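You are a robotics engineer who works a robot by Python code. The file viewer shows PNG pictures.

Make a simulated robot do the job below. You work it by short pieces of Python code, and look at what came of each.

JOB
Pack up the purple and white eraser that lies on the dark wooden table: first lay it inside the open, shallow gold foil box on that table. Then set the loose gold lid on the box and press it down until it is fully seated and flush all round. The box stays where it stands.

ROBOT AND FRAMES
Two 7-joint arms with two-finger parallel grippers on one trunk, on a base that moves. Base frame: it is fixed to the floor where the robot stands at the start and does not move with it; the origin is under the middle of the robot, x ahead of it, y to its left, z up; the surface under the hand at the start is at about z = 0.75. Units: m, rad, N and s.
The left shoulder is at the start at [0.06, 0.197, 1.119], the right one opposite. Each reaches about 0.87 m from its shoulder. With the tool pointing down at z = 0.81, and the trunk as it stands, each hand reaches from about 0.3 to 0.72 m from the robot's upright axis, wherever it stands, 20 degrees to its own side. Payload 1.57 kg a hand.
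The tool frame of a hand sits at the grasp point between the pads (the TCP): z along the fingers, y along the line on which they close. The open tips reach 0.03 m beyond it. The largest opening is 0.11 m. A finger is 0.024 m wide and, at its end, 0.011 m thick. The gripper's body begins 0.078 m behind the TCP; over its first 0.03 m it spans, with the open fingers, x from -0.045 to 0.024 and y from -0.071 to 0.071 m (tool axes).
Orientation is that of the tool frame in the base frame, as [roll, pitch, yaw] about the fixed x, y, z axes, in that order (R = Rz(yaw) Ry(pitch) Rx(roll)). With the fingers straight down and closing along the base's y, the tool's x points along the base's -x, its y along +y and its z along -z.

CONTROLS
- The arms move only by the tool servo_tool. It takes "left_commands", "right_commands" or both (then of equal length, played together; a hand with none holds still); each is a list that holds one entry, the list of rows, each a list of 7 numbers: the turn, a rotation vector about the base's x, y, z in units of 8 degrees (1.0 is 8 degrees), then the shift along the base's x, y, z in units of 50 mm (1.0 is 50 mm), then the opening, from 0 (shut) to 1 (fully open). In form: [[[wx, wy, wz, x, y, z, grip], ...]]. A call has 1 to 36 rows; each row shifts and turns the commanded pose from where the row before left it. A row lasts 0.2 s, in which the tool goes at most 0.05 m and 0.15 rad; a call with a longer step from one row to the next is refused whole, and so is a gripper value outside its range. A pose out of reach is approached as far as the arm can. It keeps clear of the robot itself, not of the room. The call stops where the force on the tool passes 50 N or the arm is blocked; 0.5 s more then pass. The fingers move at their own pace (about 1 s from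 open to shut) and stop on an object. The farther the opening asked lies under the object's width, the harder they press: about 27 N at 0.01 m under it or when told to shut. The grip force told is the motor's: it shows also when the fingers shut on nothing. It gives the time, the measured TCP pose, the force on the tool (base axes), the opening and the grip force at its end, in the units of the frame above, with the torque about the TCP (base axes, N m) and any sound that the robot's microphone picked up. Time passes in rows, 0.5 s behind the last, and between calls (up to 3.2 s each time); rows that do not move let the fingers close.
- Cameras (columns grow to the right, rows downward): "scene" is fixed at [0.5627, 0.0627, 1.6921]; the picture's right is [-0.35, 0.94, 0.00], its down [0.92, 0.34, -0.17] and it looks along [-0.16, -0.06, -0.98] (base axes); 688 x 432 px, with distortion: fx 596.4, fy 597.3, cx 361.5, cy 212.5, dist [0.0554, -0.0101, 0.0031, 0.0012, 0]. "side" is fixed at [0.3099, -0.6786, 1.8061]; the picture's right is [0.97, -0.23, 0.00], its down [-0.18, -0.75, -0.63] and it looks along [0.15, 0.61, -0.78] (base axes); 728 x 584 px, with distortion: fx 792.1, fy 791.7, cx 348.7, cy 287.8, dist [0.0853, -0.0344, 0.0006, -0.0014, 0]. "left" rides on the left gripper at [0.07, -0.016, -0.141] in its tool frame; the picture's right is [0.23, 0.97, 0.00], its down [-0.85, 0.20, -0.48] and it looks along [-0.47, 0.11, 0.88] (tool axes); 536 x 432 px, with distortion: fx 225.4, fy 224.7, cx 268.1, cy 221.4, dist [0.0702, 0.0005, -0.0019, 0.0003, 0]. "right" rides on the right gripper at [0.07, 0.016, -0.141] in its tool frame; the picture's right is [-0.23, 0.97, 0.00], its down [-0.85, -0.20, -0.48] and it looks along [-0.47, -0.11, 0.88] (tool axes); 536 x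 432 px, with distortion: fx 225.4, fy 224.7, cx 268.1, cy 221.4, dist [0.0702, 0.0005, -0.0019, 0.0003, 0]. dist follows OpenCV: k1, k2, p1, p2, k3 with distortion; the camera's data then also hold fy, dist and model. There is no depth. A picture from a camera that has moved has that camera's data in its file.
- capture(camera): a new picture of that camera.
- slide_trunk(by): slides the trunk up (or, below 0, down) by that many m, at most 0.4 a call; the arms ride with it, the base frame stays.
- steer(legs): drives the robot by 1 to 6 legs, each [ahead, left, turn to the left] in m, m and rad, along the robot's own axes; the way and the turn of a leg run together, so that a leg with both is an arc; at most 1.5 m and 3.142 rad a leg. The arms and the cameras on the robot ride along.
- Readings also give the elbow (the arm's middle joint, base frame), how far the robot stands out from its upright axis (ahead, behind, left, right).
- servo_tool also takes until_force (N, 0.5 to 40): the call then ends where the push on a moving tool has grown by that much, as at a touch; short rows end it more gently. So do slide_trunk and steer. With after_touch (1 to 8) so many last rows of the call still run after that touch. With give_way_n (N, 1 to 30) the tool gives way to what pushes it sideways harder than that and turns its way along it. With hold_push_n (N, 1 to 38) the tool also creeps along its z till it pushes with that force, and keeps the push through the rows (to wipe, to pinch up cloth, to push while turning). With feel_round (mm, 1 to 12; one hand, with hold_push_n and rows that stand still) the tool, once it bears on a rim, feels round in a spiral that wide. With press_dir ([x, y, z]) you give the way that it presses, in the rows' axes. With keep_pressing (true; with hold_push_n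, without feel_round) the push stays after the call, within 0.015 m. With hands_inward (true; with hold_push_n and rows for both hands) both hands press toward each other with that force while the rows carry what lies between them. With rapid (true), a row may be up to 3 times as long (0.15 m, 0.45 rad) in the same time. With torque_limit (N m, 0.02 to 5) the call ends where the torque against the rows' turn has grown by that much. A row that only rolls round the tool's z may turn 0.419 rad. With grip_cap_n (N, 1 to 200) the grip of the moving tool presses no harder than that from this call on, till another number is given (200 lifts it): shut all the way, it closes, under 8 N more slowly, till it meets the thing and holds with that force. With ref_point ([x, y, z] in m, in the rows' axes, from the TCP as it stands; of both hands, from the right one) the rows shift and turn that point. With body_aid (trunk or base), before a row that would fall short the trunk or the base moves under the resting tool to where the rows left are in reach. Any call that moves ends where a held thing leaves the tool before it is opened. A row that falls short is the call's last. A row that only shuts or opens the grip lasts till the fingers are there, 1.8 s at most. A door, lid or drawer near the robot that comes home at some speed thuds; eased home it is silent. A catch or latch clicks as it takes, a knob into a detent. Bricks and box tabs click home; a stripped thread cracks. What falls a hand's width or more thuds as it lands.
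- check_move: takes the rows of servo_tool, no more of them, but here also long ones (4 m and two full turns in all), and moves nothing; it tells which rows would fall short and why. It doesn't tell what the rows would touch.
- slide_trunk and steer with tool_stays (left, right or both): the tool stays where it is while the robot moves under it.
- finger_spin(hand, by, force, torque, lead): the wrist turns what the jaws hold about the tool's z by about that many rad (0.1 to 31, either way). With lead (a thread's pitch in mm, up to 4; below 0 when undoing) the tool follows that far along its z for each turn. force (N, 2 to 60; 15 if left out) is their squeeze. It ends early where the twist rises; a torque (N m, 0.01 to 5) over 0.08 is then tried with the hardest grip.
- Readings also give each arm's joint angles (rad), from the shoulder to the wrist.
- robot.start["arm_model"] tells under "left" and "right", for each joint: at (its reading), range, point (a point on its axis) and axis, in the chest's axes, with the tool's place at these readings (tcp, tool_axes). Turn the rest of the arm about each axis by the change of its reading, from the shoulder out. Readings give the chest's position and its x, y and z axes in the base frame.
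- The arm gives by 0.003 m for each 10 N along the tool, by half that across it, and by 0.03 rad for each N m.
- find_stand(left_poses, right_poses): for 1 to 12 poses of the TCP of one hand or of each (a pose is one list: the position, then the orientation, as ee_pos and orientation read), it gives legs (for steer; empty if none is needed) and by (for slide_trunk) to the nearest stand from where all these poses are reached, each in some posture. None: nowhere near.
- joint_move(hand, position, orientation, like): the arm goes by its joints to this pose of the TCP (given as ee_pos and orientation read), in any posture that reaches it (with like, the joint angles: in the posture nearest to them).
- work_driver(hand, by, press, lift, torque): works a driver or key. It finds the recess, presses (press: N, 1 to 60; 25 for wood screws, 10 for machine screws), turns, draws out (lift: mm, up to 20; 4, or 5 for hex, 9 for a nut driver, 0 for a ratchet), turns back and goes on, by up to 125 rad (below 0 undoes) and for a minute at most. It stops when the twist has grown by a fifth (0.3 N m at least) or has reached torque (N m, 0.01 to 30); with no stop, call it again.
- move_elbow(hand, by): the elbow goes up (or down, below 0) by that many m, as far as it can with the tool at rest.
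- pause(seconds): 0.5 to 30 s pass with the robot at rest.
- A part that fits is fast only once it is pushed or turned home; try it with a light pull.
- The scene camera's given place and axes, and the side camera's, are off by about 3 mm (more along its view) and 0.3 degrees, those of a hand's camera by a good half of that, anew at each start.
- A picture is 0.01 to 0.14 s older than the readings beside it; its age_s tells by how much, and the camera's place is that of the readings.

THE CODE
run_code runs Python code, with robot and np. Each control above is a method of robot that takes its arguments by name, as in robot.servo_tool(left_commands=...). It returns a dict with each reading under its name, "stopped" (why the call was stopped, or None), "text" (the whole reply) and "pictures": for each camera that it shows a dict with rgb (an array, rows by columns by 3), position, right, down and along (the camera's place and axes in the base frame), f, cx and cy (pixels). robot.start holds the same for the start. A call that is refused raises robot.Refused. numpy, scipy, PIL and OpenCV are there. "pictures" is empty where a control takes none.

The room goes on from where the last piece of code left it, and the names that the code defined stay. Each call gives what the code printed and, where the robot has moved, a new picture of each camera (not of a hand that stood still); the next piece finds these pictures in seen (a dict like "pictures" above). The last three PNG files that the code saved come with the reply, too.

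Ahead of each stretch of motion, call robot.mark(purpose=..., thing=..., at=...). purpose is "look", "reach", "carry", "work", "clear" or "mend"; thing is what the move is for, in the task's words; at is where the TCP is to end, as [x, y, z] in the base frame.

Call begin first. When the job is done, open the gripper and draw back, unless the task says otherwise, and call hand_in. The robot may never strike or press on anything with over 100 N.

Request:
begin()

```text
The code runs in /workdir/runs/start0.
t: 0.0
left_ee_pos: [0.4372, 0.3141, 1.0043]
left_orientation: [3.14, -0.002, -3.14]
left_ft_force: [0.7, 0.3, -0.3]
left_wrist_torque: [0.01, -0.02, 0.0]
left_gripper_width: 0.11
left_grasp_force: 0.0
left_joint angles: [0.288, 0.291, -0.016, 1.927, 0.005, 0.923, -0.305]
left_elbow: [0.1779, 0.2335, 1.4072]
right_ee_pos: [0.4848, -0.1126, 0.9518]
right_orientation: [-3.14, -0.001, -3.141]
right_ft_force: [-0.5, 0.7, -0.2]
right_wrist_torque: [0.0, -0.02, -0.01]
right_gripper_width: 0.11
right_grasp_force: 0.2
right_joint angles: [-0.232, 0.487, -0.045, 1.815, 0.028, 0.84, 0.173]
right_elbow: [0.2311, -0.1586, 1.376]
trunk travel left (down, up): [-0.614, 0.376]
robot x, y, heading: [0.0003, -0.0013, -0.005]
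stands out: [0.533, 0.289, 0.385, 0.277]
chest position: [0.0019, 0.0009, 1.1177]
chest axes: [[1.0, 0.0, -0.0022], [0.0, 1.0, -0.0007], [0.0022, 0.0007, 1.0]]
at 0 s; pictures: scene, right, left, side
```

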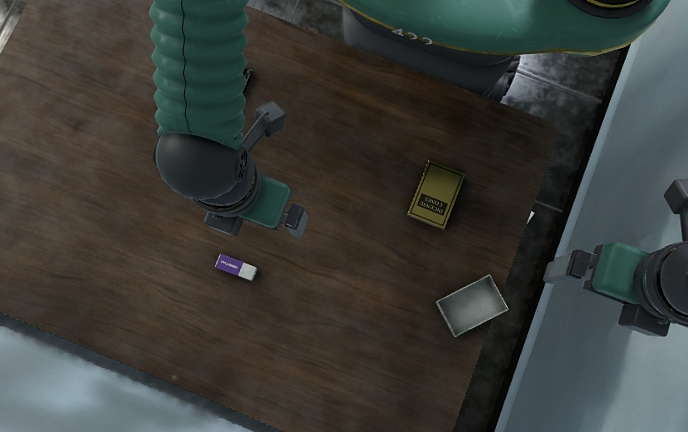

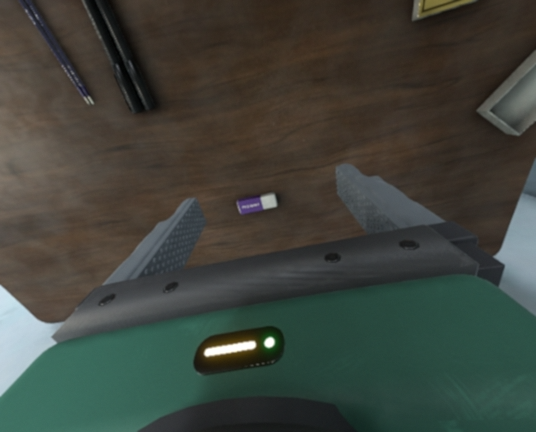

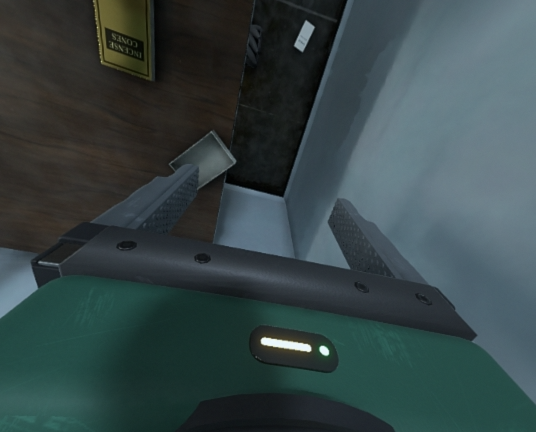

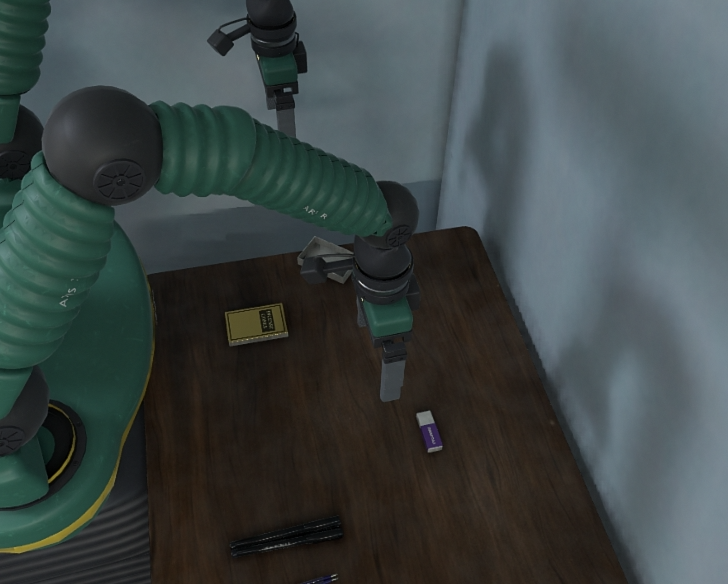

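```python
import numpy as np, cv2
from PIL import Image
S=robot.start
print(S.keys())
P=S['pictures']
for k,v in P.items():
    print(k,{a:(b if a!='rgb' else b.shape) for a,b in v.items()})
def crop(p,x0,y0,x1,y1,s,name,gain=1.0):
    im=p['rgb'][y0:y1,x0:x1].astype(float)*gain
    im=cv2.resize(np.clip(im,0,255).astype(np.uint8),None,fx=s,fy=s,interpolation=cv2.INTER_CUBIC)
    Image.fromarray(im).save(name)
crop(P['scene'],390,150,530,350,6,'a.png',1.4)
crop(P['side'],210,220,370,360,7,'b.png',1.6)
crop(P['left'],80,0,260,210,5,'c.png',1.6)
print(S['arm_model'])
```

```text
dict_keys(['stopped', 'text', 't', 'left_ee_pos', 'left_orientation', 'left_ft_force', 'left_wrist_torque', 'left_gripper_width', 'left_grasp_force', 'left_joint angles', 'left_elbow', 'right_ee_pos', 'right_orientation', 'right_ft_force', 'right_wrist_torque', 'right_gripper_width', 'right_grasp_force', 'right_joint angles', 'right_elbow', 'trunk travel left (down, up)', 'robot x, y, heading', 'stands out', 'chest position', 'chest axes', 'pictures', 'arm_model'])
scene {'position': array([0.5627, 0.0627, 1.6921]), 'right': array([-0.3478,  0.9376,  0.    ]), 'down': array([ 0.9234,  0.3425, -0.1734]), 'along': array([-0.1626, -0.0603, -0.9848]), 'f': 596.4, 'cx': 361.5, 'cy': 212.5, 'fy': 597.3, 'dist': array([ 0.0554, -0.0101,  0.0031,  0.0012,  0.    ]), 'model': 'radial', 'age_s': 0.074, 'rgb': (432, 688, 3)}
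right {'position': array([ 0.4159, -0.0958,  1.0943]), 'right': array([2.283e-01, 9.736e-01, 6.000e-04]), 'down': array([ 0.8552, -0.2008,  0.4779]), 'along': array([ 0.4653, -0.1087, -0.8785]), 'f': 225.4, 'cx': 268.1, 'cy': 221.4, 'fy': 224.7, 'dist': array([ 0.0702,  0.0005, -0.0019,  0.0003,  0.    ]), 'model': 'radial', 'age_s': 0.085, 'rgb': (432, 536, 3)}
left {'position': array([0.3675, 0.2984, 1.1438]), 'right': array([-0.2264,  0.974 , -0.    ]), 'down': array([0.8554, 0.1989, 0.4782]), 'along': array([ 0.4658,  0.1083, -0.8783]), 'f': 225.4, 'cx': 268.1, 'cy': 221.4, 'fy': 224.7, 'dist': array([ 0.0702,  0.0005, -0.0019,  0.0003,  0.    ]), 'model': 'radial', 'age_s': 0.077, 'rgb': (432, 536, 3)}
side {'position': array([ 0.3099, -0.6786,  1.8061]), 'right': array([ 0.972 , -0.2349,  0.    ]), 'down': array([-0.1821, -0.7533, -0.6319]), 'along': array([ 0.1484,  0.6143, -0.775 ]), 'f': 792.1, 'cx': 348.7, 'cy': 287.8, 'fy': 791.7, 'dist': array([ 0.0853, -0.0344,  0.0006, -0.0014,  0.    ]), 'model': 'radial', 'age_s': 0.09, 'rgb': (584, 728, 3)}
{'left': {'at': [0.28833, 0.29095, -0.01484, 1.92615, 0.00559, 0.92328, -0.30596], 'range': [[-2.25147, 2.25147], [-0.31416, 2.70526], [-2.56563, 2.56563], [0.03491, 2.56563], [-2.86234, 2.86234], [-2.00713, 2.00713], [-3.00197, 3.00197]], 'point': [[0.0578, 0.1965, -0.0988], [0.0576, 0.1964, 0.0012], [0.083, 0.2039, 0.0906], [0.1748, 0.2317, 0.2889], [0.2707, 0.2618, 0.2578], [0.4311, 0.3124, 0.1315], [0.4314, 0.3125, 0.0615]], 'axis': [[-0.0022, -0.0007, 1.0], [-0.2843, 0.9587, 0.0001], [-0.273, -0.0809, -0.9586], [-0.298, 0.9546, 0.0043], [-0.7625, -0.2407, 0.6005], [-0.3012, 0.9536, -0.0002], [-0.0034, -0.0008, 1.0]], 'slides': [False, False, False, False, False, False, False], 'tcp': [0.432, 0.3126, -0.1115], 'tool_axes':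 [[-1.0, -0.0001, -0.0034], [-0.0001, 1.0, 0.0008], [0.0034, 0.0008, -1.0]]}, 'right': {'at': [-0.2323, 0.48642, -0.04555, 1.81549, 0.02845, 0.83915, 0.17314], 'range': [[-2.25147, 2.25147], [-0.31416, 2.70526], [-2.56563, 2.56563], [0.03491, 2.56563], [-2.86234, 2.86234], [-2.00713, 2.00713], [-3.00197, 3.00197]], 'point': [[0.0578, -0.1979, -0.099], [0.0576, -0.198, 0.001], [0.0998, -0.188, 0.0834], [0.2292, -0.1591, 0.2594], [0.325, -0.1413, 0.22], [0.4797, -0.1142, 0.0799], [0.4799, -0.1142, 0.0099]], 'axis': [[0.0022, 0.0007, -1.0], [-0.2303, 0.9731, 0.0002], [0.4529, 0.107, 0.8851], [-0.1908, 0.9814, -0.021], [0.7352, 0.1287, -0.6656], [-0.1723, 0.985, 0.0002], [0.0033, 0.0008, -1.0]], 'slides': [False, False, False, False, False, False, False], 'tcp': [0.4805, -0.114, -0.1631], 'tool_axes': [[-1.0, -0.0001, -0.0033], [-0.0001, 1.0, 0.0008], [0.0033, 0.0008, -1.0]]}}
at 0 s; pictures: a.png, b.png, c.png
```

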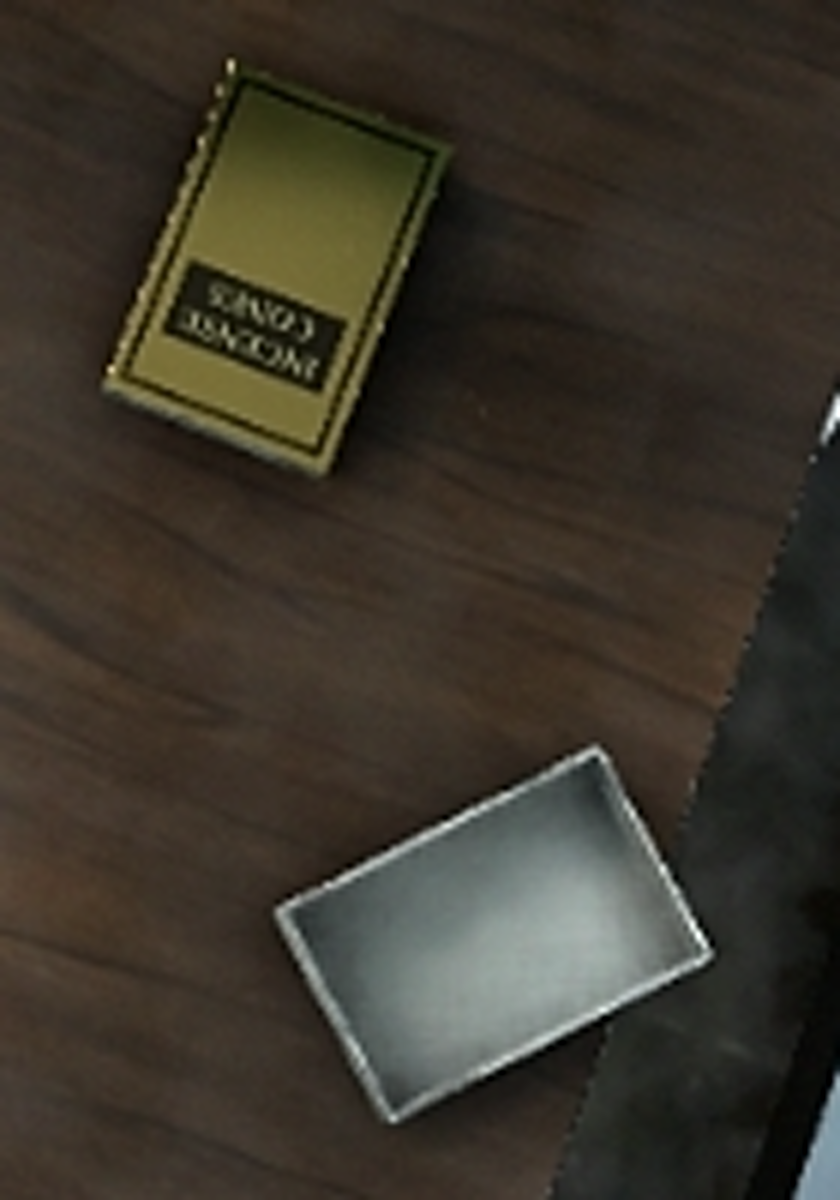

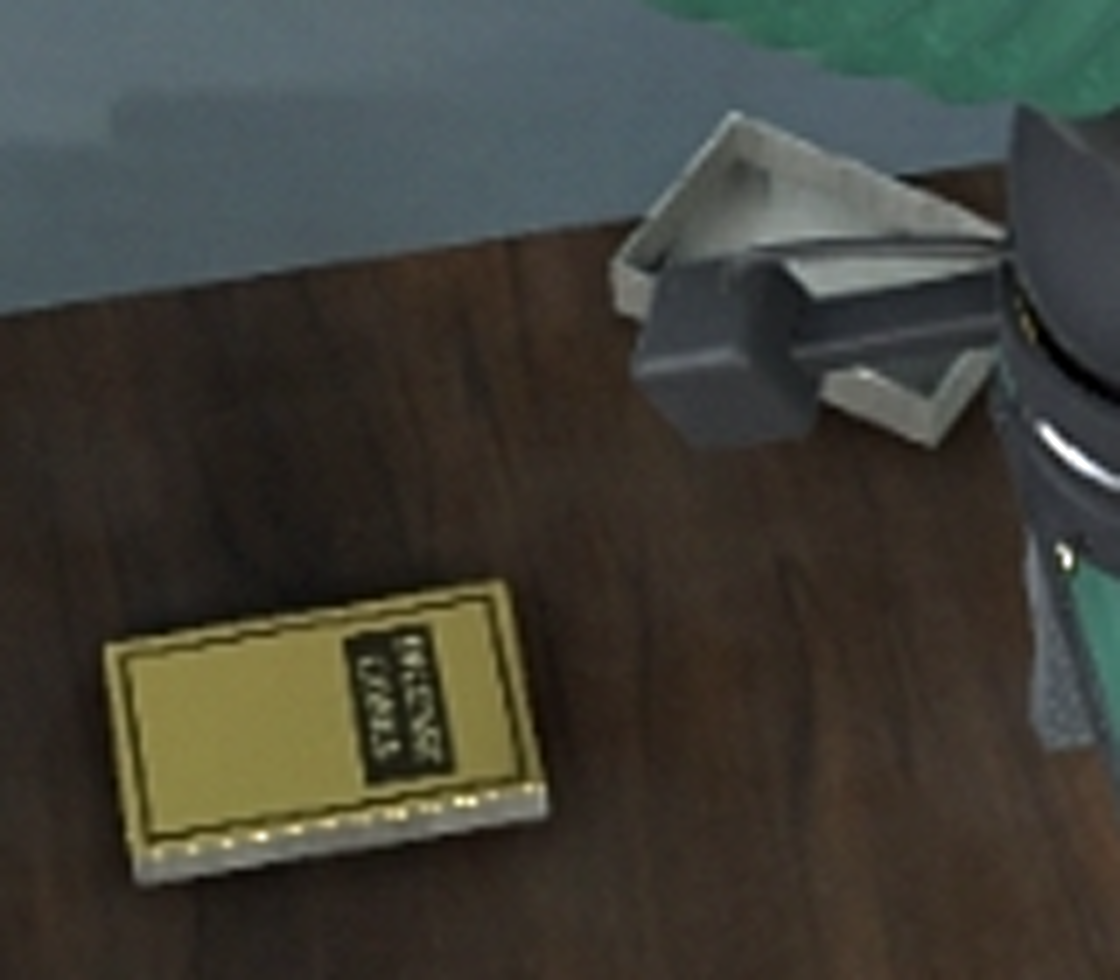

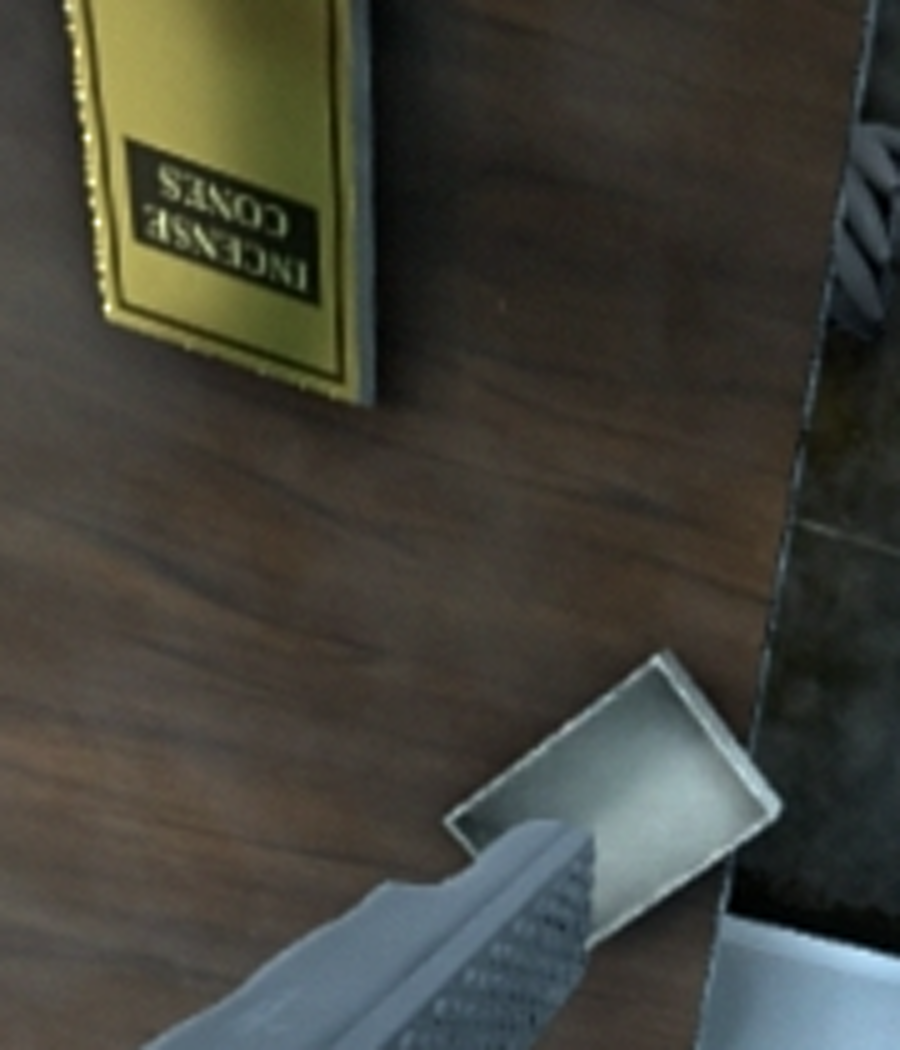

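```python
from scipy.optimize import least_squares
from scipy.spatial.transform import Rotation as Rot
def K(p): return np.array([[p['f'],0,p['cx']],[0,p['fy'],p['cy']],[0,0,1.]])
def RR(p):
    R=np.array([p['right'],p['down'],p['along']],float)
    u,s,vt=np.linalg.svd(R); return u@vt
def ray(p,uv):
    n=cv2.undistortPoints(np.array([[uv]],float),K(p),np.array(p['dist'],float))[0,0]
    d=RR(p).T@np.array([n[0],n[1],1]); return d/np.linalg.norm(d)
def onz(p,uv,z):
    d=ray(p,uv);o=np.array(p['position']);return o+d*(z-o[2])/d[2]
def proj(p,X):
    X=np.atleast_2d(np.array(X,float))
    c=(X-np.array(p['position']))@RR(p).T
    x=c[:,0]/c[:,2];y=c[:,1]/c[:,2];k1,k2,p1,p2,k3=p['dist'];r2=x*x+y*y
    f=1+k1*r2+k2*r2*r2+k3*r2**3
    xd=x*f+2*p1*x*y+p2*(r2+2*x*x);yd=y*f+p1*(r2+2*y*y)+2*p2*x*y
    return np.stack([p['f']*xd+p['cx'],p['fy']*yd+p['cy']],1)
def tri(obs):
    A=np.zeros((3,3));b=np.zeros(3)
    for p,uv in obs:
        d=ray(p,uv);M=np.eye(3)-np.outer(d,d);A+=M;b+=M@np.array(p['position'])
    X=np.linalg.solve(A,b)
    return X,[np.round(proj(p,X)[0]-uv,2) for p,uv in obs]
def cap(cam,n=8):
    ims=[]
    for i in range(n):
        r=robot.capture(camera=cam);p=r['pictures'][cam];ims.append(p['rgb'].astype(float))
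    q=dict(p);q['rgb']=np.mean(ims,0);return q
A0={c:cap(c) for c in ['scene','side','left','right']}
for c in A0: print(c,A0[c]['position'],A0[c]['along'])
def c2(x0,y0,s,pts): return [np.array([x0+(x+.5)/s-.5,y0+(y+.5)/s-.5]) for x,y in pts]
lid_sc=c2(390,150,6,[(231,62),(455,147),(329,468),(105,381)])
lid_sd=c2(210,220,7,[(135,852),(103,645),(505,578),(545,787)])
for a,b in zip(lid_sc,lid_sd): print(tri([(P['scene'],a),(P['side'],b)]))
box_sc=c2(390,150,6,[(598,744),(714,957),(391,1124),(274,911)])
box_sd=c2(210,220,7,[(612,262),(735,112),None or (1020,240),(930,405)])
for a,b in zip(box_sc,box_sd): print(tri([(P['scene'],a),(P['side'],b)]))
box_l=c2(80,0,5,[(665,650),(783,808),(0,0),(443,822)])
for i in [0,1,3]: print(tri([(P['scene'],box_sc[i]),(P['left'],box_l[i])]))
crop(A0['scene'],205,240,270,295,14,'a.png',1.4)
crop(A0['side'],400,400,460,465,14,'b.png',1.6)
crop(A0['right'],225,180,295,225,14,'c.png',1.3)
```

```text
scene [0.5627 0.0627 1.6921] [-0.1626 -0.0603 -0.9848]
side [ 0.3099 -0.6786  1.8061] [ 0.1484  0.6143 -0.775 ]
left [0.3675 0.2984 1.1438] [ 0.4658  0.1083 -0.8783]
right [ 0.4159 -0.0958  1.0943] [ 0.4653 -0.1087 -0.8785]
(array([0.2962971 , 0.07585257, 0.77665024]), [array([-0.2 ,  0.23]), array([-0.3 , -0.08])])
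(array([0.29715286, 0.13849248, 0.7741357 ]), [array([-0.31,  0.36]), array([-0.44, -0.12])])
(array([0.39075979, 0.13463507, 0.77651106]), [array([-0.77,  0.89]), array([-1.07, -0.24])])
(array([0.38891723, 0.0730224 , 0.77556716]), [array([-0.61,  0.72]), array([-0.9 , -0.18])])
(array([0.43433383, 0.22042681, 0.78289819]), [array([-0.56,  0.64]), array([-0.73, -0.16])])
(array([0.47436498, 0.26392235, 0.78141444]), [array([-0.59,  0.69]), array([-0.76, -0.16])])
(array([0.53739055, 0.20300037, 0.78199047]), [array([ 1.13, -1.43]), array([1.55, 0.19])])
(array([0.50105894, 0.15819171, 0.78125388]), [array([-0.06,  0.07]), array([-0.08, -0.01])])
(array([0.43043277, 0.22447797, 0.76307701]), [array([0.04, 0.11]), array([-0.07, -0.11])])
(array([0.47066329, 0.26808934, 0.76201213]), [array([-0.31, -0.47]), array([0.32, 0.41])])
(array([0.4999881 , 0.15993492, 0.76594011]), [array([0.03, 0.08]), array([-0.06, -0.07])])
at 0 s; pictures: a.png, b.png, c.png
```

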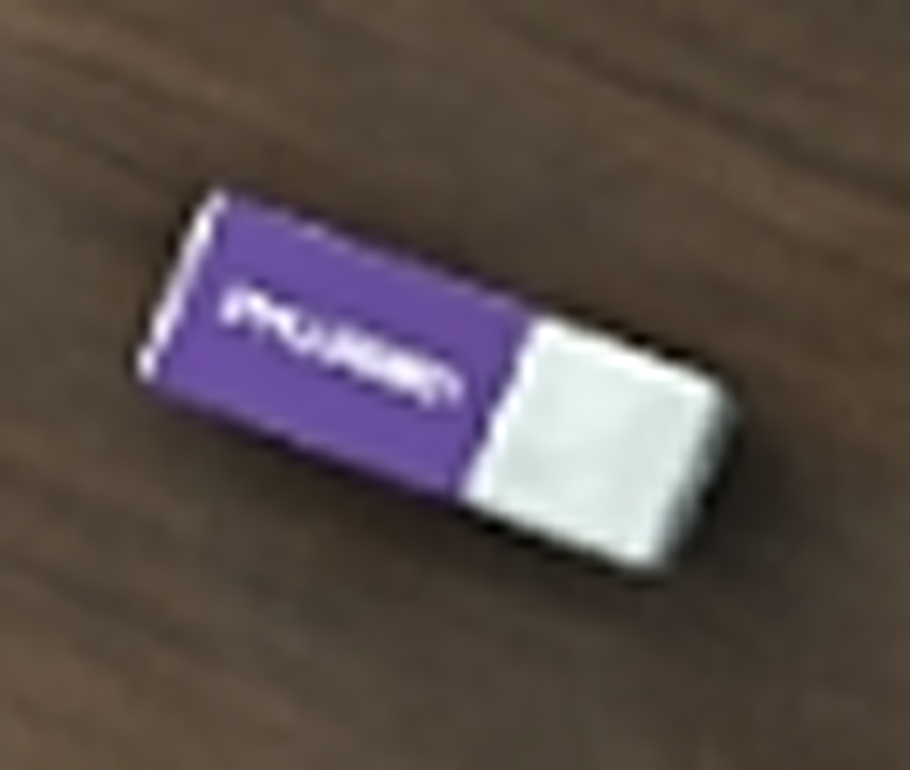

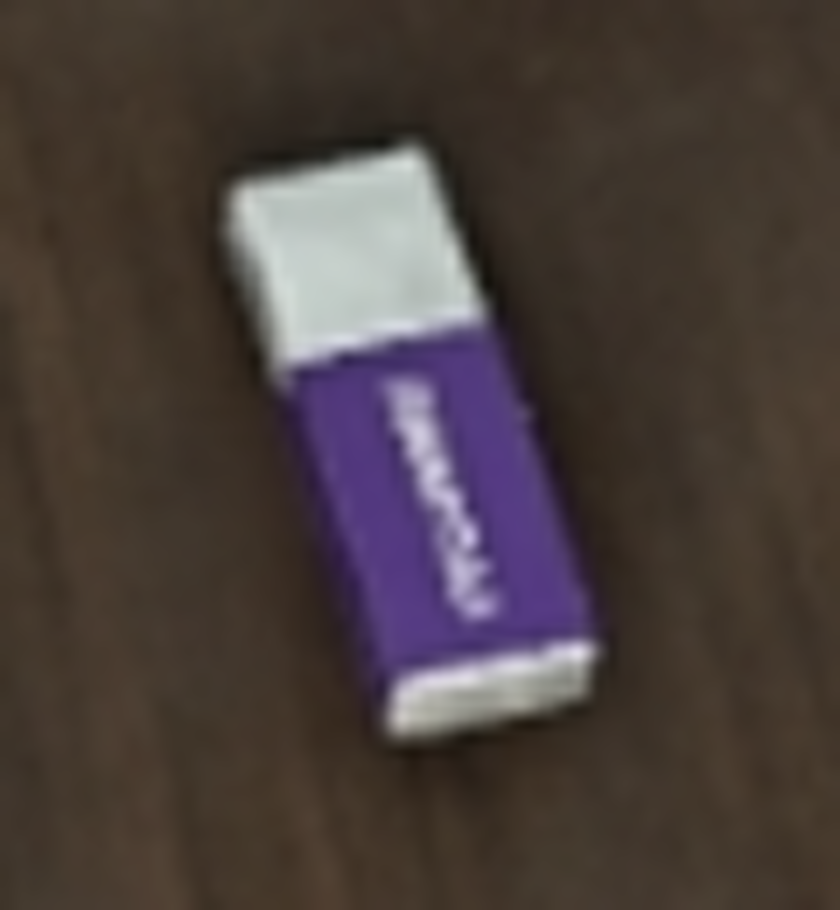

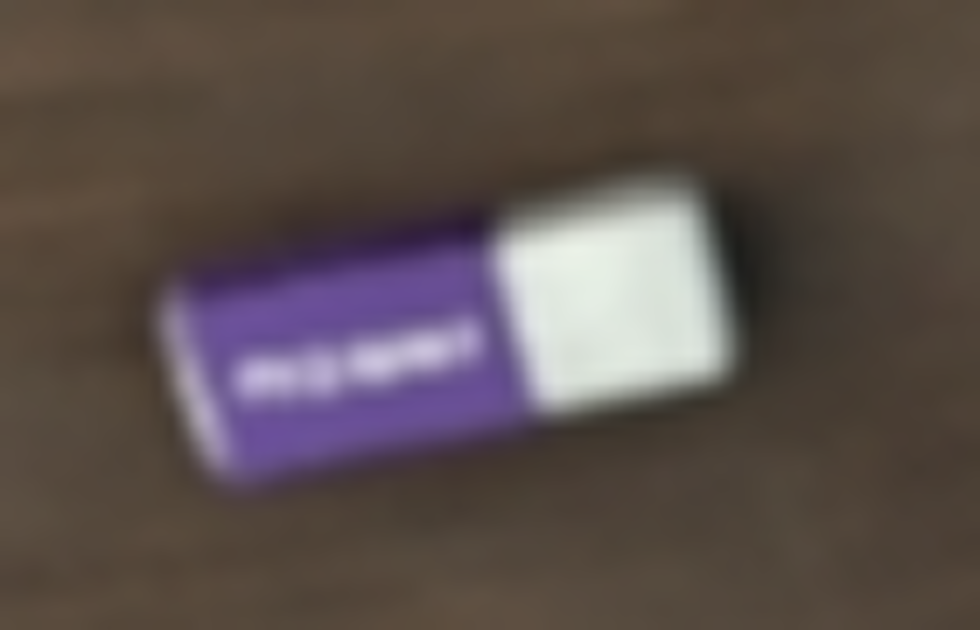

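```python
er_sc=c2(205,240,14,[(212,187),(727,383),(655,570),(135,375)])
er_sd=c2(400,400,14,[(395,685),(230,185),(422,143),(601,645)])
er_r=c2(225,180,14,[(158,312),(700,192),(738,372),(220,492)])
for a,b,c in zip(er_sc,er_sd,er_r):
    print(tri([(A0['scene'],a),(A0['side'],b)])[0].round(4),tri([(A0['scene'],a),(A0['right'],c)])[0].round(4),tri([(A0['side'],b),(A0['right'],c)])[0].round(4),tri([(A0['scene'],a),(A0['side'],b),(A0['right'],c)]))
def rect(p,z,x0,x1,y0,y1,res):
    xs=np.arange(x0,x1,res);ys=np.arange(y0,y1,res)
    Y,X=np.meshgrid(ys,xs)
    uv=proj(p,np.stack([X.ravel(),Y.ravel(),np.full(X.size,z)],1)).astype(np.float32)
    return cv2.remap(p['rgb'].astype(np.float32),uv[:,0].reshape(X.shape),uv[:,1].reshape(X.shape),cv2.INTER_CUBIC)
def save(im,name,g=1): Image.fromarray(np.clip(im*g,0,255).astype(np.uint8)).save(name)
ims=[rect(A0[c],0.75,0.2,0.72,-0.35,0.3,0.001) for c in ['scene','side','left','right']]
save(np.vstack([np.hstack(ims[:2]),np.hstack(ims[2:])]),'a.png',2.2)
```

```text
[ 0.547  -0.1768  0.7741] [ 0.5458 -0.1796  0.7609] [ 0.5455 -0.1765  0.7704] (array([ 0.54565622, -0.17677884,  0.7707573 ]), [array([ 0.41, -0.09]), array([-1.82,  1.28]), array([0.72, 2.13])])
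[ 0.5476 -0.116   0.7727] [ 0.5459 -0.1167  0.7612] [ 0.5468 -0.1145  0.7668] (array([ 0.54629034, -0.11543399,  0.76867876]), [array([0.58, 0.15]), array([-1.94,  1.2 ]), array([0.35, 2.25])])
[ 0.5691 -0.1157  0.7723] [ 0.5679 -0.1166  0.7623] [ 0.5685 -0.1149  0.7675] (array([ 0.56806516, -0.11544514,  0.76870573]), [array([0.33, 0.14]), array([-1.68,  1.23]), array([0.55, 1.82])])
[ 0.5691 -0.1769  0.7733] [ 0.568  -0.1784  0.7645] [ 0.5686 -0.1765  0.7693] (array([ 0.5681723 , -0.17681049,  0.77021933]), [array([0.25, 0.23]), array([-1.62,  1.05]), array([0.43, 1.55])])
at 0 s; pictures: a.png
```

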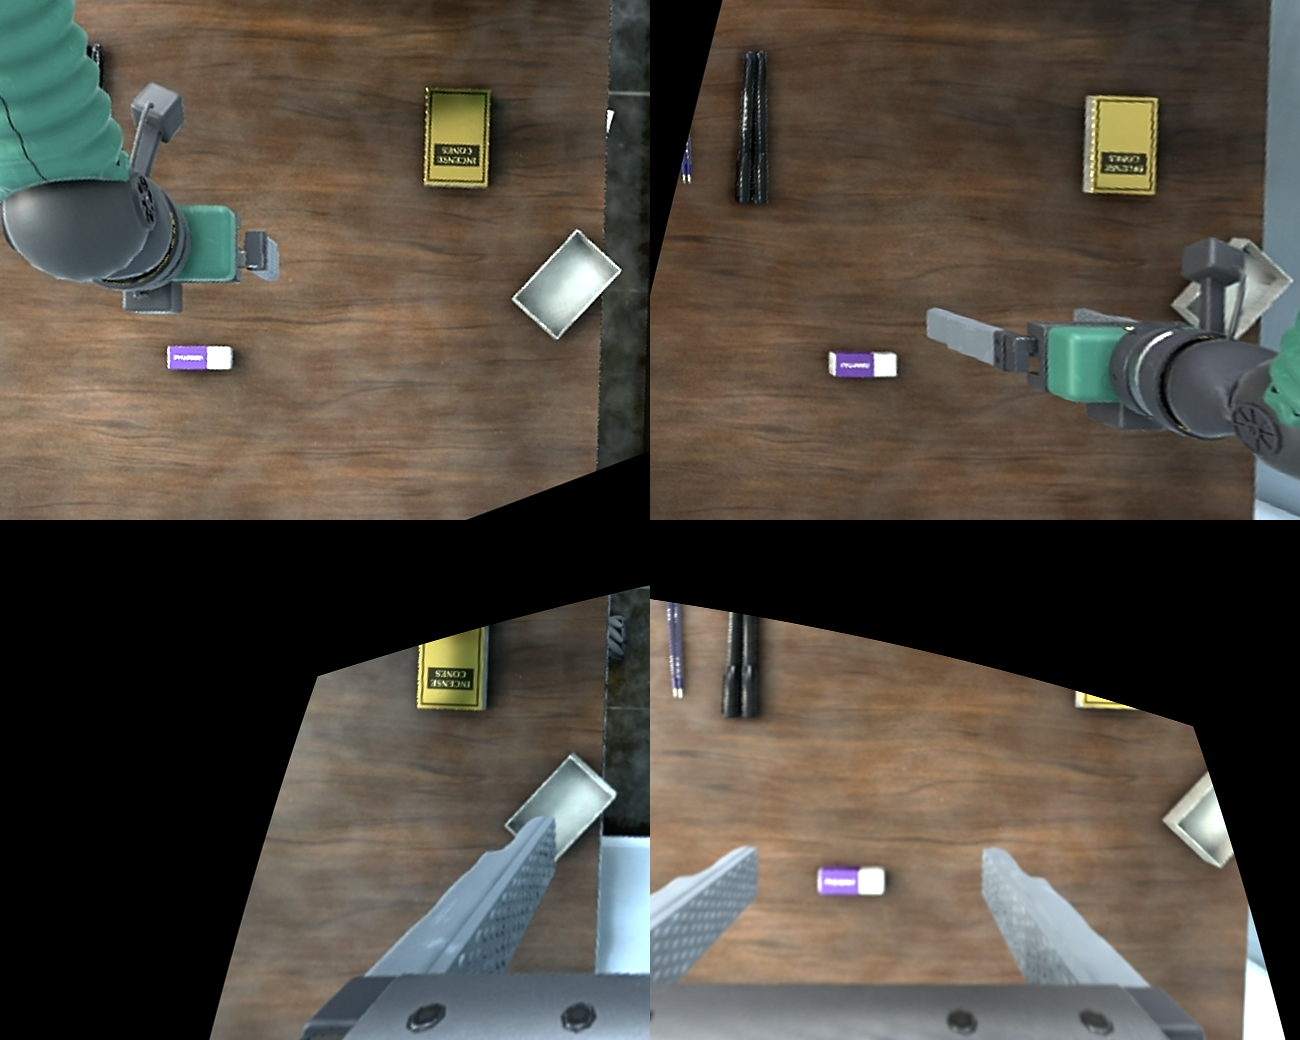

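```python
CAMS=['scene','side','left','right']
corr={c:np.zeros(6) for c in CAMS}; ZT=0.753
def fix(p,cam,c=None):
    c=corr[cam] if c is None else c
    R=RR(p);q=dict(p)
    q['position']=np.array(p['position'])+R.T@c[:3]
    R2=Rot.from_rotvec(c[3:]).as_matrix()@R
    q['right'],q['down'],q['along']=R2
    return q
def woodmask(im):
    b=cv2.GaussianBlur(im,(0,0),1.5)
    return (b[...,0]>b[...,1]*0.99)&(b[...,0]>b[...,2]*1.02)&(b.sum(2)>45)&(b[...,1]<95)&(b[...,1]<b[...,2]*1.65)
def hp(im,s1,s2):
    g=np.log(np.clip(im.mean(2),3,None)).astype(np.float32)
    return cv2.GaussianBlur(g,(0,0),s1)-cv2.GaussianBlur(g,(0,0),s2)
def match(va,vb,excl,box=(0.2,0.72,-0.45,0.25),res=0.001,h=22,sr=11,step=22,thr=0.6):
    pa=fix(va[1],va[0]);pb=fix(vb[1],vb[0])
    ia=rect(pa,ZT,*box,res);ib=rect(pb,ZT,*box,res)
    ma=woodmask(ia);mb=woodmask(ib);ga=hp(ia,1.0,5);gb=hp(ib,1.0,5)
    out=[]
    for i in range(h+sr,ia.shape[0]-h-sr-1,step):
        for j in range(h+sr,ia.shape[1]-h-sr-1,step):
            X=np.array([box[0]+i*res,box[2]+j*res,ZT])
            if any(e[0]-h*res<X[0]<e[1]+h*res and e[2]-h*res<X[1]<e[3]+h*res for e in excl): continue
            if ma[i-h-6:i+h+7,j-h-6:j+h+7].mean()<0.995 or mb[i-h-sr:i+h+sr+1,j-h-sr:j+h+sr+1].mean()<0.995: continue
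            r=cv2.matchTemplate(gb[i-h-sr:i+h+sr+1,j-h-sr:j+h+sr+1],ga[i-h:i+h+1,j-h:j+h+1],cv2.TM_CCOEFF_NORMED)
            a,b=np.unravel_index(r.argmax(),r.shape)
            if r.max()<thr or a in(0,2*sr) or b in (0,2*sr): continue
            w=r[a-1:a+2,b-1:b+2].astype(float)
            g=np.array([w[2,1]-w[0,1],w[1,2]-w[1,0]])/2
            H=np.array([[w[2,1]+w[0,1]-2*w[1,1],(w[2,2]+w[0,0]-w[0,2]-w[2,0])/4],[0,w[1,2]+w[1,0]-2*w[1,1]]]);H[1,0]=H[0,1]
            d=-np.linalg.solve(H,g)
            if abs(d).max()>1: continue
            Xb=X+np.array([(a-sr+d[0])*res,(b-sr+d[1])*res,0])
            out.append(np.r_[proj(pa,X)[0],proj(pb,Xb)[0],r.max()])
    return np.array(out)
def rays(p,uv):
    n=cv2.undistortPoints(np.array(uv,float).reshape(-1,1,2),K(p),np.array(p['dist'],float))[:,0]
    return np.c_[n,np.ones(len(n))]@RR(p)
def onzs(p,uv,z):
    d=rays(p,uv);o=np.array(p['position']);return o+d*((z-o[2])/d[:,2])[:,None]
EX=[(0.28,0.40,0.06,0.165),(0.42,0.555,0.15,0.3),(0.54,0.585,-0.19,-0.1),(0.24,0.41,-0.34,-0.22)]
M=[]
import itertools
for a,b in itertools.combinations(CAMS,2):
    m=match((a,A0[a]),(b,A0[b]),EX);print(a,b,len(m),m[:,4].mean() if len(m) else 0)
    if len(m): M.append(((a,A0[a]),(b,A0[b]),m))
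def ba(M,extra=None,zprior=(0.75,0.005)):
    def f(x):
        cs={c:x[6*i:6*i+6] for i,c in enumerate(CAMS)};z=x[24];r=[]
        for va,vb,m in M:
            d=onzs(fix(va[1],va[0],cs[va[0]]),m[:,:2],z)-onzs(fix(vb[1],vb[0],cs[vb[0]]),m[:,2:4],z)
            r.append((d[:,:2]/np.array([0.0004,0.001])).ravel())
        for c in CAMS:
            s=np.array([.002,.002,.004,.004,.004,.004])*(1 if c in('scene','side') else 0.55)
            r.append(cs[c]/s)
        r.append([(z-zprior[0])/zprior[1]])
        if extra: r.append(extra(cs,z))
        return np.concatenate(r)
    x0=np.r_[np.concatenate([corr[c] for c in CAMS]),ZT]
    s=least_squares(f,x0,x_scale=0.001,loss='soft_l1',f_scale=2)
    sd=np.sqrt(np.diag(np.linalg.inv(s.jac.T@s.jac)))
    return s,sd
s,sd=ba(M)
print(np.round(s.x[:24].reshape(4,6)*1000,2),s.x[24],np.round(sd*1000,1),np.std(s.fun))
for i,c in enumerate(CAMS): corr[c]=s.x[6*i:6*i+6]
ZT=s.x[24]
F={c:fix(A0[c],c) for c in CAMS}
for a,b,c in zip(er_sc,er_sd,er_r): print(tri([(F['scene'],a),(F['side'],b),(F['right'],c)]))
for a,b in zip(lid_sc,lid_sd): print(tri([(F['scene'],a),(F['side'],b)]))
for i in [0,1,3]: print(tri([(F['scene'],box_sc[i]),(F['side'],box_sd[i])]))
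print('wall',onz(F['scene'],(600,150),0),onz(F['scene'],(520,360),0),onz(F['left'],(285,195),0))
```

```text
scene side 207 0.9613863307496776
scene left 58 0.9397213839251419
scene right 87 0.9392152675266924
side left 34 0.9085299933657927
side right 101 0.9501567482948303
left right 32 0.9479259736835957
[[-0.87 -0.64  3.59  1.93 -1.69 -1.98]
 [-2.11  3.53  2.81  2.49  0.32  0.07]
 [ 0.8   1.08 -1.43  0.48 -1.49 -0.05]
 [-0.15  0.33  0.43  0.41 -2.29  1.85]] 0.7510041434256758 [1.1 1.3 1.9 1.1 0.9 1.3 1.3 1.4 2.8 0.8 0.9 1.1 1.  0.9 1.4 1.4 1.4 1.3
 0.9 0.8 1.3 1.1 0.9 1.2 1.8] 0.2163064064605842
(array([ 0.54570979, -0.17779142,  0.76372494]), [array([-0.11, -0.1 ]), array([-0.08,  0.09]), array([0.21, 0.1 ])])
(array([ 0.54645966, -0.11592087,  0.76103304]), [array([0.33, 0.24]), array([-0.28, -0.02]), array([-0.43,  0.26])])
(array([ 0.56826838, -0.11595569,  0.76167043]), [array([0.05, 0.18]), array([ 0.  , -0.19]), array([-0.28, -0.14])])
(array([ 0.56826728, -0.17777391,  0.76369456]), [array([-0.28,  0.2 ]), array([ 0.12, -0.33]), array([-0.15, -0.45])])
(array([0.29350302, 0.0773267 , 0.76401582]), [array([ 0.06, -0.07]), array([0.09, 0.02])])
(array([0.29433018, 0.14064426, 0.76094269]), [array([-0.05,  0.05]), array([-0.06, -0.02])])
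(array([0.38872282, 0.13659835, 0.76344618]), [array([-0.42,  0.49]), array([-0.59, -0.13])])
(array([0.3868546 , 0.07432369, 0.76304291]), [array([-0.27,  0.32]), array([-0.4 , -0.08])])
(array([0.43270935, 0.22340386, 0.76907855]), [array([-0.16,  0.19]), array([-0.21, -0.05])])
(array([0.47315576, 0.26749283, 0.76710161]), [array([-0.15,  0.18]), array([-0.2 , -0.04])])
(array([0.49996945, 0.16023647, 0.76817463]), [array([ 0.39, -0.48]), array([0.55, 0.08])])
wall [-0.12739553  0.54709923  0.        ] [0.5181873  0.50909996 0.        ] [0.79512083 0.49474834 0.        ]
at 0 s; pictures: none, as the robot has not moved
```

```python
state=dict(S)
def pose(h): return np.array(state[h+'_ee_pos']),Rot.from_euler('xyz',state[h+'_orientation'])
R0=Rot.from_matrix(np.diag([-1.,1,-1]))
def Rdown(deg): return Rot.from_euler('z',deg,degrees=True)*R0
def ease(n):
    t=np.linspace(0,1,n+1);return (1-np.cos(np.pi*t))/2
def torows(ps,Rs,gs):
    return [list(map(float,np.r_[(Rs[i+1]*Rs[i].inv()).as_rotvec()/np.radians(8),(ps[i+1]-ps[i])/0.05,gs[i+1]])) for i in range(len(ps)-1)]
def line(p0,Ra,g0,p1,Rb,g1,n):
    s=ease(n);rv=(Rb*Ra.inv()).as_rotvec()
    return torows([p0+(np.array(p1)-p0)*t for t in s],[Rot.from_rotvec(rv*t)*Ra for t in s],[g0+(g1-g0)*t for t in s])
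def show(r,h='right'):
    print({k:r[k] for k in r if k.startswith(h) or k in('stopped','t')})
    for l in r['text'].split('\n'):
        if not l.startswith(('left_','right_','t:','trunk','robot x','stands','chest')): print('  |',l)
def go(right=None,left=None,**kw):
    global state
    if right is not None: kw['right_commands']=[right]
    if left is not None: kw['left_commands']=[left]
    r=robot.servo_tool(**kw);state.update(r);show(r);return r
p,R=pose('right')
ps=[p,np.array([0.5572,-0.1469,0.835]),np.array([0.5572,-0.1469,0.784]),np.array([0.5572,-0.1469,0.84]),np.array([0.486,0.213,0.84]),np.array([0.486,0.213,0.785]),np.array([0.486,0.213,0.84]),np.array([0.341,0.107,0.84]),np.array([0.341,0.107,0.784]),np.array([0.341,0.107,0.84]),np.array([0.486,0.213,0.84]),np.array([0.486,0.213,0.785])]
Rs=[R]+[Rdown(a) for a in(-90,-90,-90,-43,-43,-43,-2,-2,-2,-43,-43)]
print(robot.check_move(right_commands=[torows(ps,Rs,[1]*len(ps))])['text'])
pl,Rl=pose('left')
rl=line(pl,Rl,1,[0.30,0.35,1.04],Rl,1,18)
rr=line(p,R,1,ps[1],Rdown(-90.5),0.45,18)
print(robot.check_move(right_commands=[rr+torows(ps[1:],Rs[1:],[1]*len(ps))],left_commands=[rl+[[0,0,0,0,0,0,1]]*(len(ps)-2)])['text'])
print(np.abs(np.array(rr)).max(0))
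```

```text
every row is in reach
every row is in reach
[2.84654775e-04 1.26900093e-03 9.82566215e-01 1.25721281e-01
 5.95613249e-02 2.02821072e-01 9.95822132e-01]
at 0 s; pictures: scene, side
```

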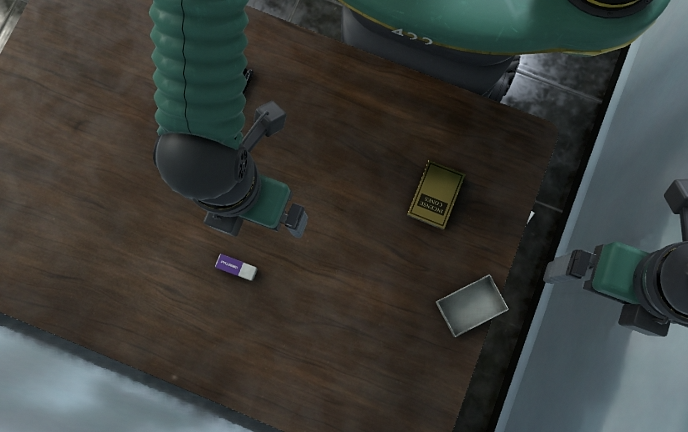

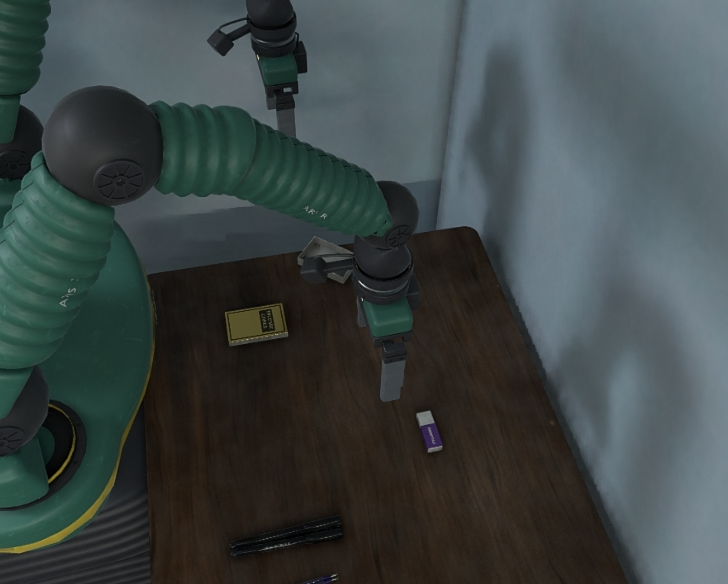

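```python
robot.mark(purpose="reach",thing="purple and white eraser",at=[0.5572,-0.1469,0.784])
rr=line(p,R,1,[0.5572,-0.1469,0.822],Rdown(-90.3),0.42,18)
r=go(rr,rl);show(r,'left')
A1={c:cap(c) for c in CAMS}
```

```text
{'stopped': None, 't': 4.8, 'right_ee_pos': [0.5559, -0.1482, 0.8233], 'right_orientation': [-3.141, -0.001, 1.566], 'right_ft_force': [0.0, -0.3, -0.4], 'right_wrist_torque': [-0.01, 0.0, 0.01], 'right_gripper_width': 0.0461, 'right_grasp_force': 0.0, 'right_joint angles': [-0.339, 0.951, -0.351, 1.518, 0.428, 0.747, 1.381], 'right_elbow': [0.3204, -0.1195, 1.2738], "right joints allow a turn about the tool's z of": [1.222, -5.411]}
  | left joints allow a turn about the tool's z of: [2.443, -3.491]
  | right joints allow a turn about the tool's z of: [1.222, -5.411]
{'stopped': None, 't': 4.8, 'left_ee_pos': [0.2977, 0.3489, 1.0416], 'left_orientation': [-3.141, -0.002, -3.14], 'left_ft_force': [-0.4, 0.6, -0.1], 'left_wrist_torque': [-0.01, -0.01, -0.02], 'left_gripper_width': 0.11, 'left_grasp_force': 0.1, 'left_joint angles': [0.429, -0.098, -0.133, 2.271, -0.016, 0.967, -0.553], 'left_elbow': [0.062, 0.2024, 1.4293], "left joints allow a turn about the tool's z of": [2.443, -3.491]}
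  | left joints allow a turn about the tool's z of: [2.443, -3.491]
  | right joints allow a turn about the tool's z of: [1.222, -5.411]
at 5 s; pictures: scene, right, left, side
```

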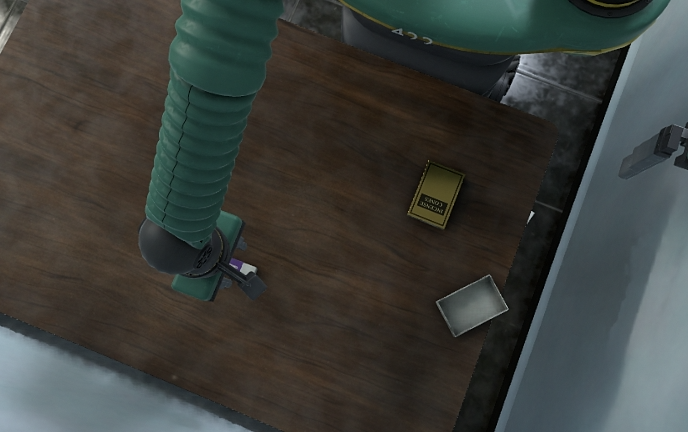

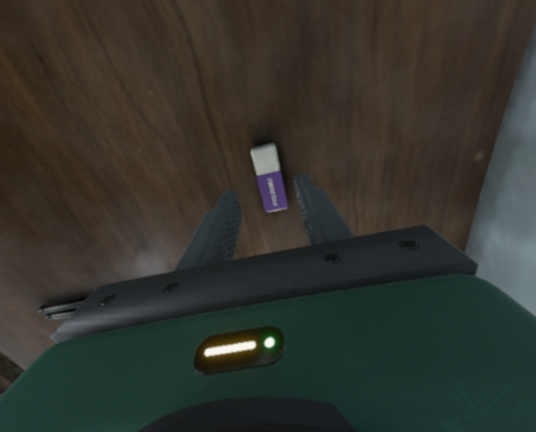

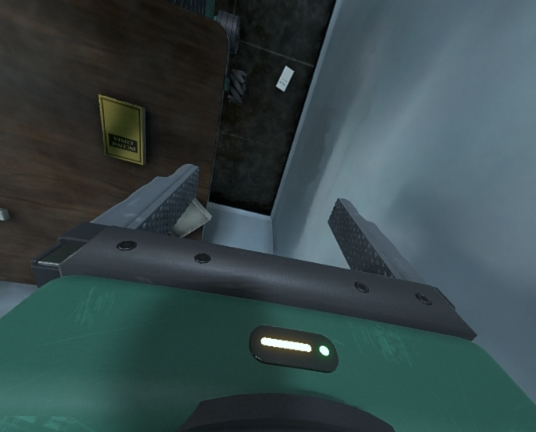

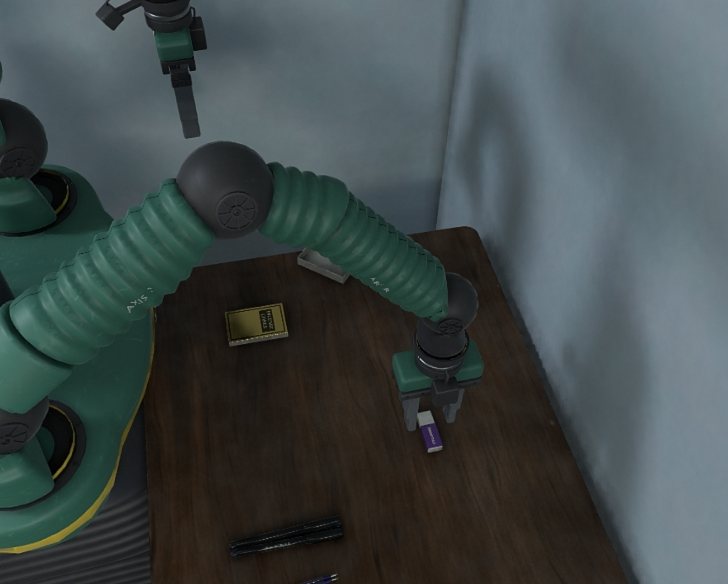

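```python
def camtool(st,p,h):
    P_=np.array(st[h+'_ee_pos']);R_=Rot.from_euler('xyz',st[h+'_orientation'])
    return R_.inv().apply(p['position']-P_).round(4),R_.inv().apply(RR(p)).round(4)
for h in('right','left'):
    print(camtool(S,A0[h],h));print(camtool(state,A1[h],h));print(camtool(state,r['pictures'][h],h))
rc=robot.capture(camera='right');print(rc['text'])
for va,vb in [(('scene',A0['scene']),('right',A1['right'])),(('side',A0['side']),('right',A1['right'])),(('right',A0['right']),('right',A1['right'])),(('scene',A0['scene']),('left',A1['left'])),(('left',A0['left']),('left',A1['left']))]:
    m=match(va,vb,EX);print(len(m))
    if len(m):
        d=onzs(fix(va[1],va[0]),m[:,:2],ZT)-onzs(fix(vb[1],vb[0]),m[:,2:4],ZT);print(d.mean(0)*1000,d.std(0)*1000)
        M.append((va,vb,m))
s,sd=ba(M)
print(np.round(s.x[:24].reshape(4,6)*1000,2),s.x[24],np.round(sd*1000,1),np.std(s.fun))
cs={c:s.x[6*i:6*i+6] for i,c in enumerate(CAMS)}
for va,vb,m in M:
    d=onzs(fix(va[1],va[0],cs[va[0]]),m[:,:2],s.x[24])-onzs(fix(vb[1],vb[0],cs[vb[0]]),m[:,2:4],s.x[24]);print(va[0],vb[0],(d.mean(0)*1000).round(2),(d.std(0)*1000).round(2))
crop(A1['right'],190,125,350,265,7,'a.png',1.8)
```

```text
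(array([ 0.069 ,  0.0166, -0.1425]), array([[-0.2289,  0.9734, -0.0023],
       [-0.8546, -0.2021, -0.4784],
       [-0.4661, -0.1075,  0.8782]]))
(array([ 0.0719,  0.0169, -0.1418]), array([[-0.226 ,  0.9741,  0.    ],
       [-0.8546, -0.1982, -0.4799],
       [-0.4675, -0.1085,  0.8773]]))
Traceback (most recent call last):
  File "code7", line 6, in <module>
    print(camtool(S,A0[h],h));print(camtool(state,A1[h],h));print(camtool(state,r['pictures'][h],h))
                                                                                ~~~~~~~~~~~~~^^^
KeyError: 'right'
at 5 s; pictures: none, as the robot has not moved
```

```python
for h in('right','left'):
    print(camtool(S,A0[h],h)[0]);print(camtool(state,A1[h],h)[0]);print(camtool(state,seen[h],h)[0])
rc=robot.capture(camera='right');print(rc['text'])
for va,vb in [(('scene',A0['scene']),('right',A1['right'])),(('side',A0['side']),('right',A1['right'])),(('right',A0['right']),('right',A1['right'])),(('scene',A0['scene']),('left',A1['left'])),(('left',A0['left']),('left',A1['left']))]:
    m=match(va,vb,EX);print(len(m))
    if len(m):
        d=onzs(fix(va[1],va[0]),m[:,:2],ZT)-onzs(fix(vb[1],vb[0]),m[:,2:4],ZT);print(d.mean(0)*1000,d.std(0)*1000)
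        M.append((va,vb,m))
s,sd=ba(M)
print(np.round(s.x[:24].reshape(4,6)*1000,2),s.x[24],np.round(sd*1000,1),np.std(s.fun))
cs={c:s.x[6*i:6*i+6] for i,c in enumerate(CAMS)}
for va,vb,m in M:
    d=onzs(fix(va[1],va[0],cs[va[0]]),m[:,:2],s.x[24])-onzs(fix(vb[1],vb[0],cs[vb[0]]),m[:,2:4],s.x[24]);print(va[0],vb[0],(d.mean(0)*1000).round(2),(d.std(0)*1000).round(2))
crop(A1['right'],190,125,350,265,7,'a.png',1.8)
```

```text
[ 0.069   0.0166 -0.1425]
[ 0.0719  0.0169 -0.1418]
[ 0.0719  0.0169 -0.1418]
[ 0.07   -0.0154 -0.1394]
[ 0.0687 -0.0159 -0.1405]
[ 0.0687 -0.0159 -0.1405]
taken
25
[-1.64735701 -3.76326741  0.        ] [0.54462901 0.36049586 0.        ]
52
[-1.20252711 -3.7278093   0.        ] [0.62590222 0.2948207  0.        ]
42
[-1.21053227 -3.75767722  0.        ] [0.45978228 0.2709797  0.        ]
46
[0.29470374 1.68041186 0.        ] [0.37581219 0.28077256 0.        ]
19
[0.09241005 1.86397785 0.        ] [0.1259134  0.19362778 0.        ]
[[-2.45  0.08  3.74  2.29 -3.09  7.28]
 [ 4.82  2.82  4.71  2.16  5.81  7.35]
 [-0.39  0.1  -2.93  1.04 -7.95  6.48]
 [-0.34  1.85  1.56  0.88 -9.44  8.82]] 0.7516882915035483 [0.8 1.  1.2 1.  0.8 1.  0.9 1.1 1.  0.7 0.8 0.9 0.6 0.7 1.2 1.2 1.1 1.3
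 0.2 0.7 1.1 0.7 0.6 0.9 1.3] 0.37499577840316534
scene side [-0.03 -0.01  0.  ] [0.06 0.09 0.  ]
scene left [-0.   -0.03  0.  ] [0.11 0.1  0.  ]
scene right [ 0.04 -0.06  0.  ] [0.12 0.21 0.  ]
side left [-0.05 -0.24  0.  ] [0.14 0.68 0.  ]
side right [-0.04  0.02  0.  ] [0.15 0.16 0.  ]
left right [0.06 0.08 0.  ] [0.08 0.13 0.  ]
scene right [-0.06  0.02 -0.  ] [0.1  0.38 0.  ]
side right [-0.01  0.03  0.  ] [0.11 0.25 0.  ]
right right [ 0.04 -0.03  0.  ] [0.17 0.28 0.  ]
scene left [0.09 0.22 0.  ] [0.21 0.15 0.  ]
left left [0.01 0.45 0.  ] [0.11 0.19 0.  ]
at 5 s; pictures: a.png
```

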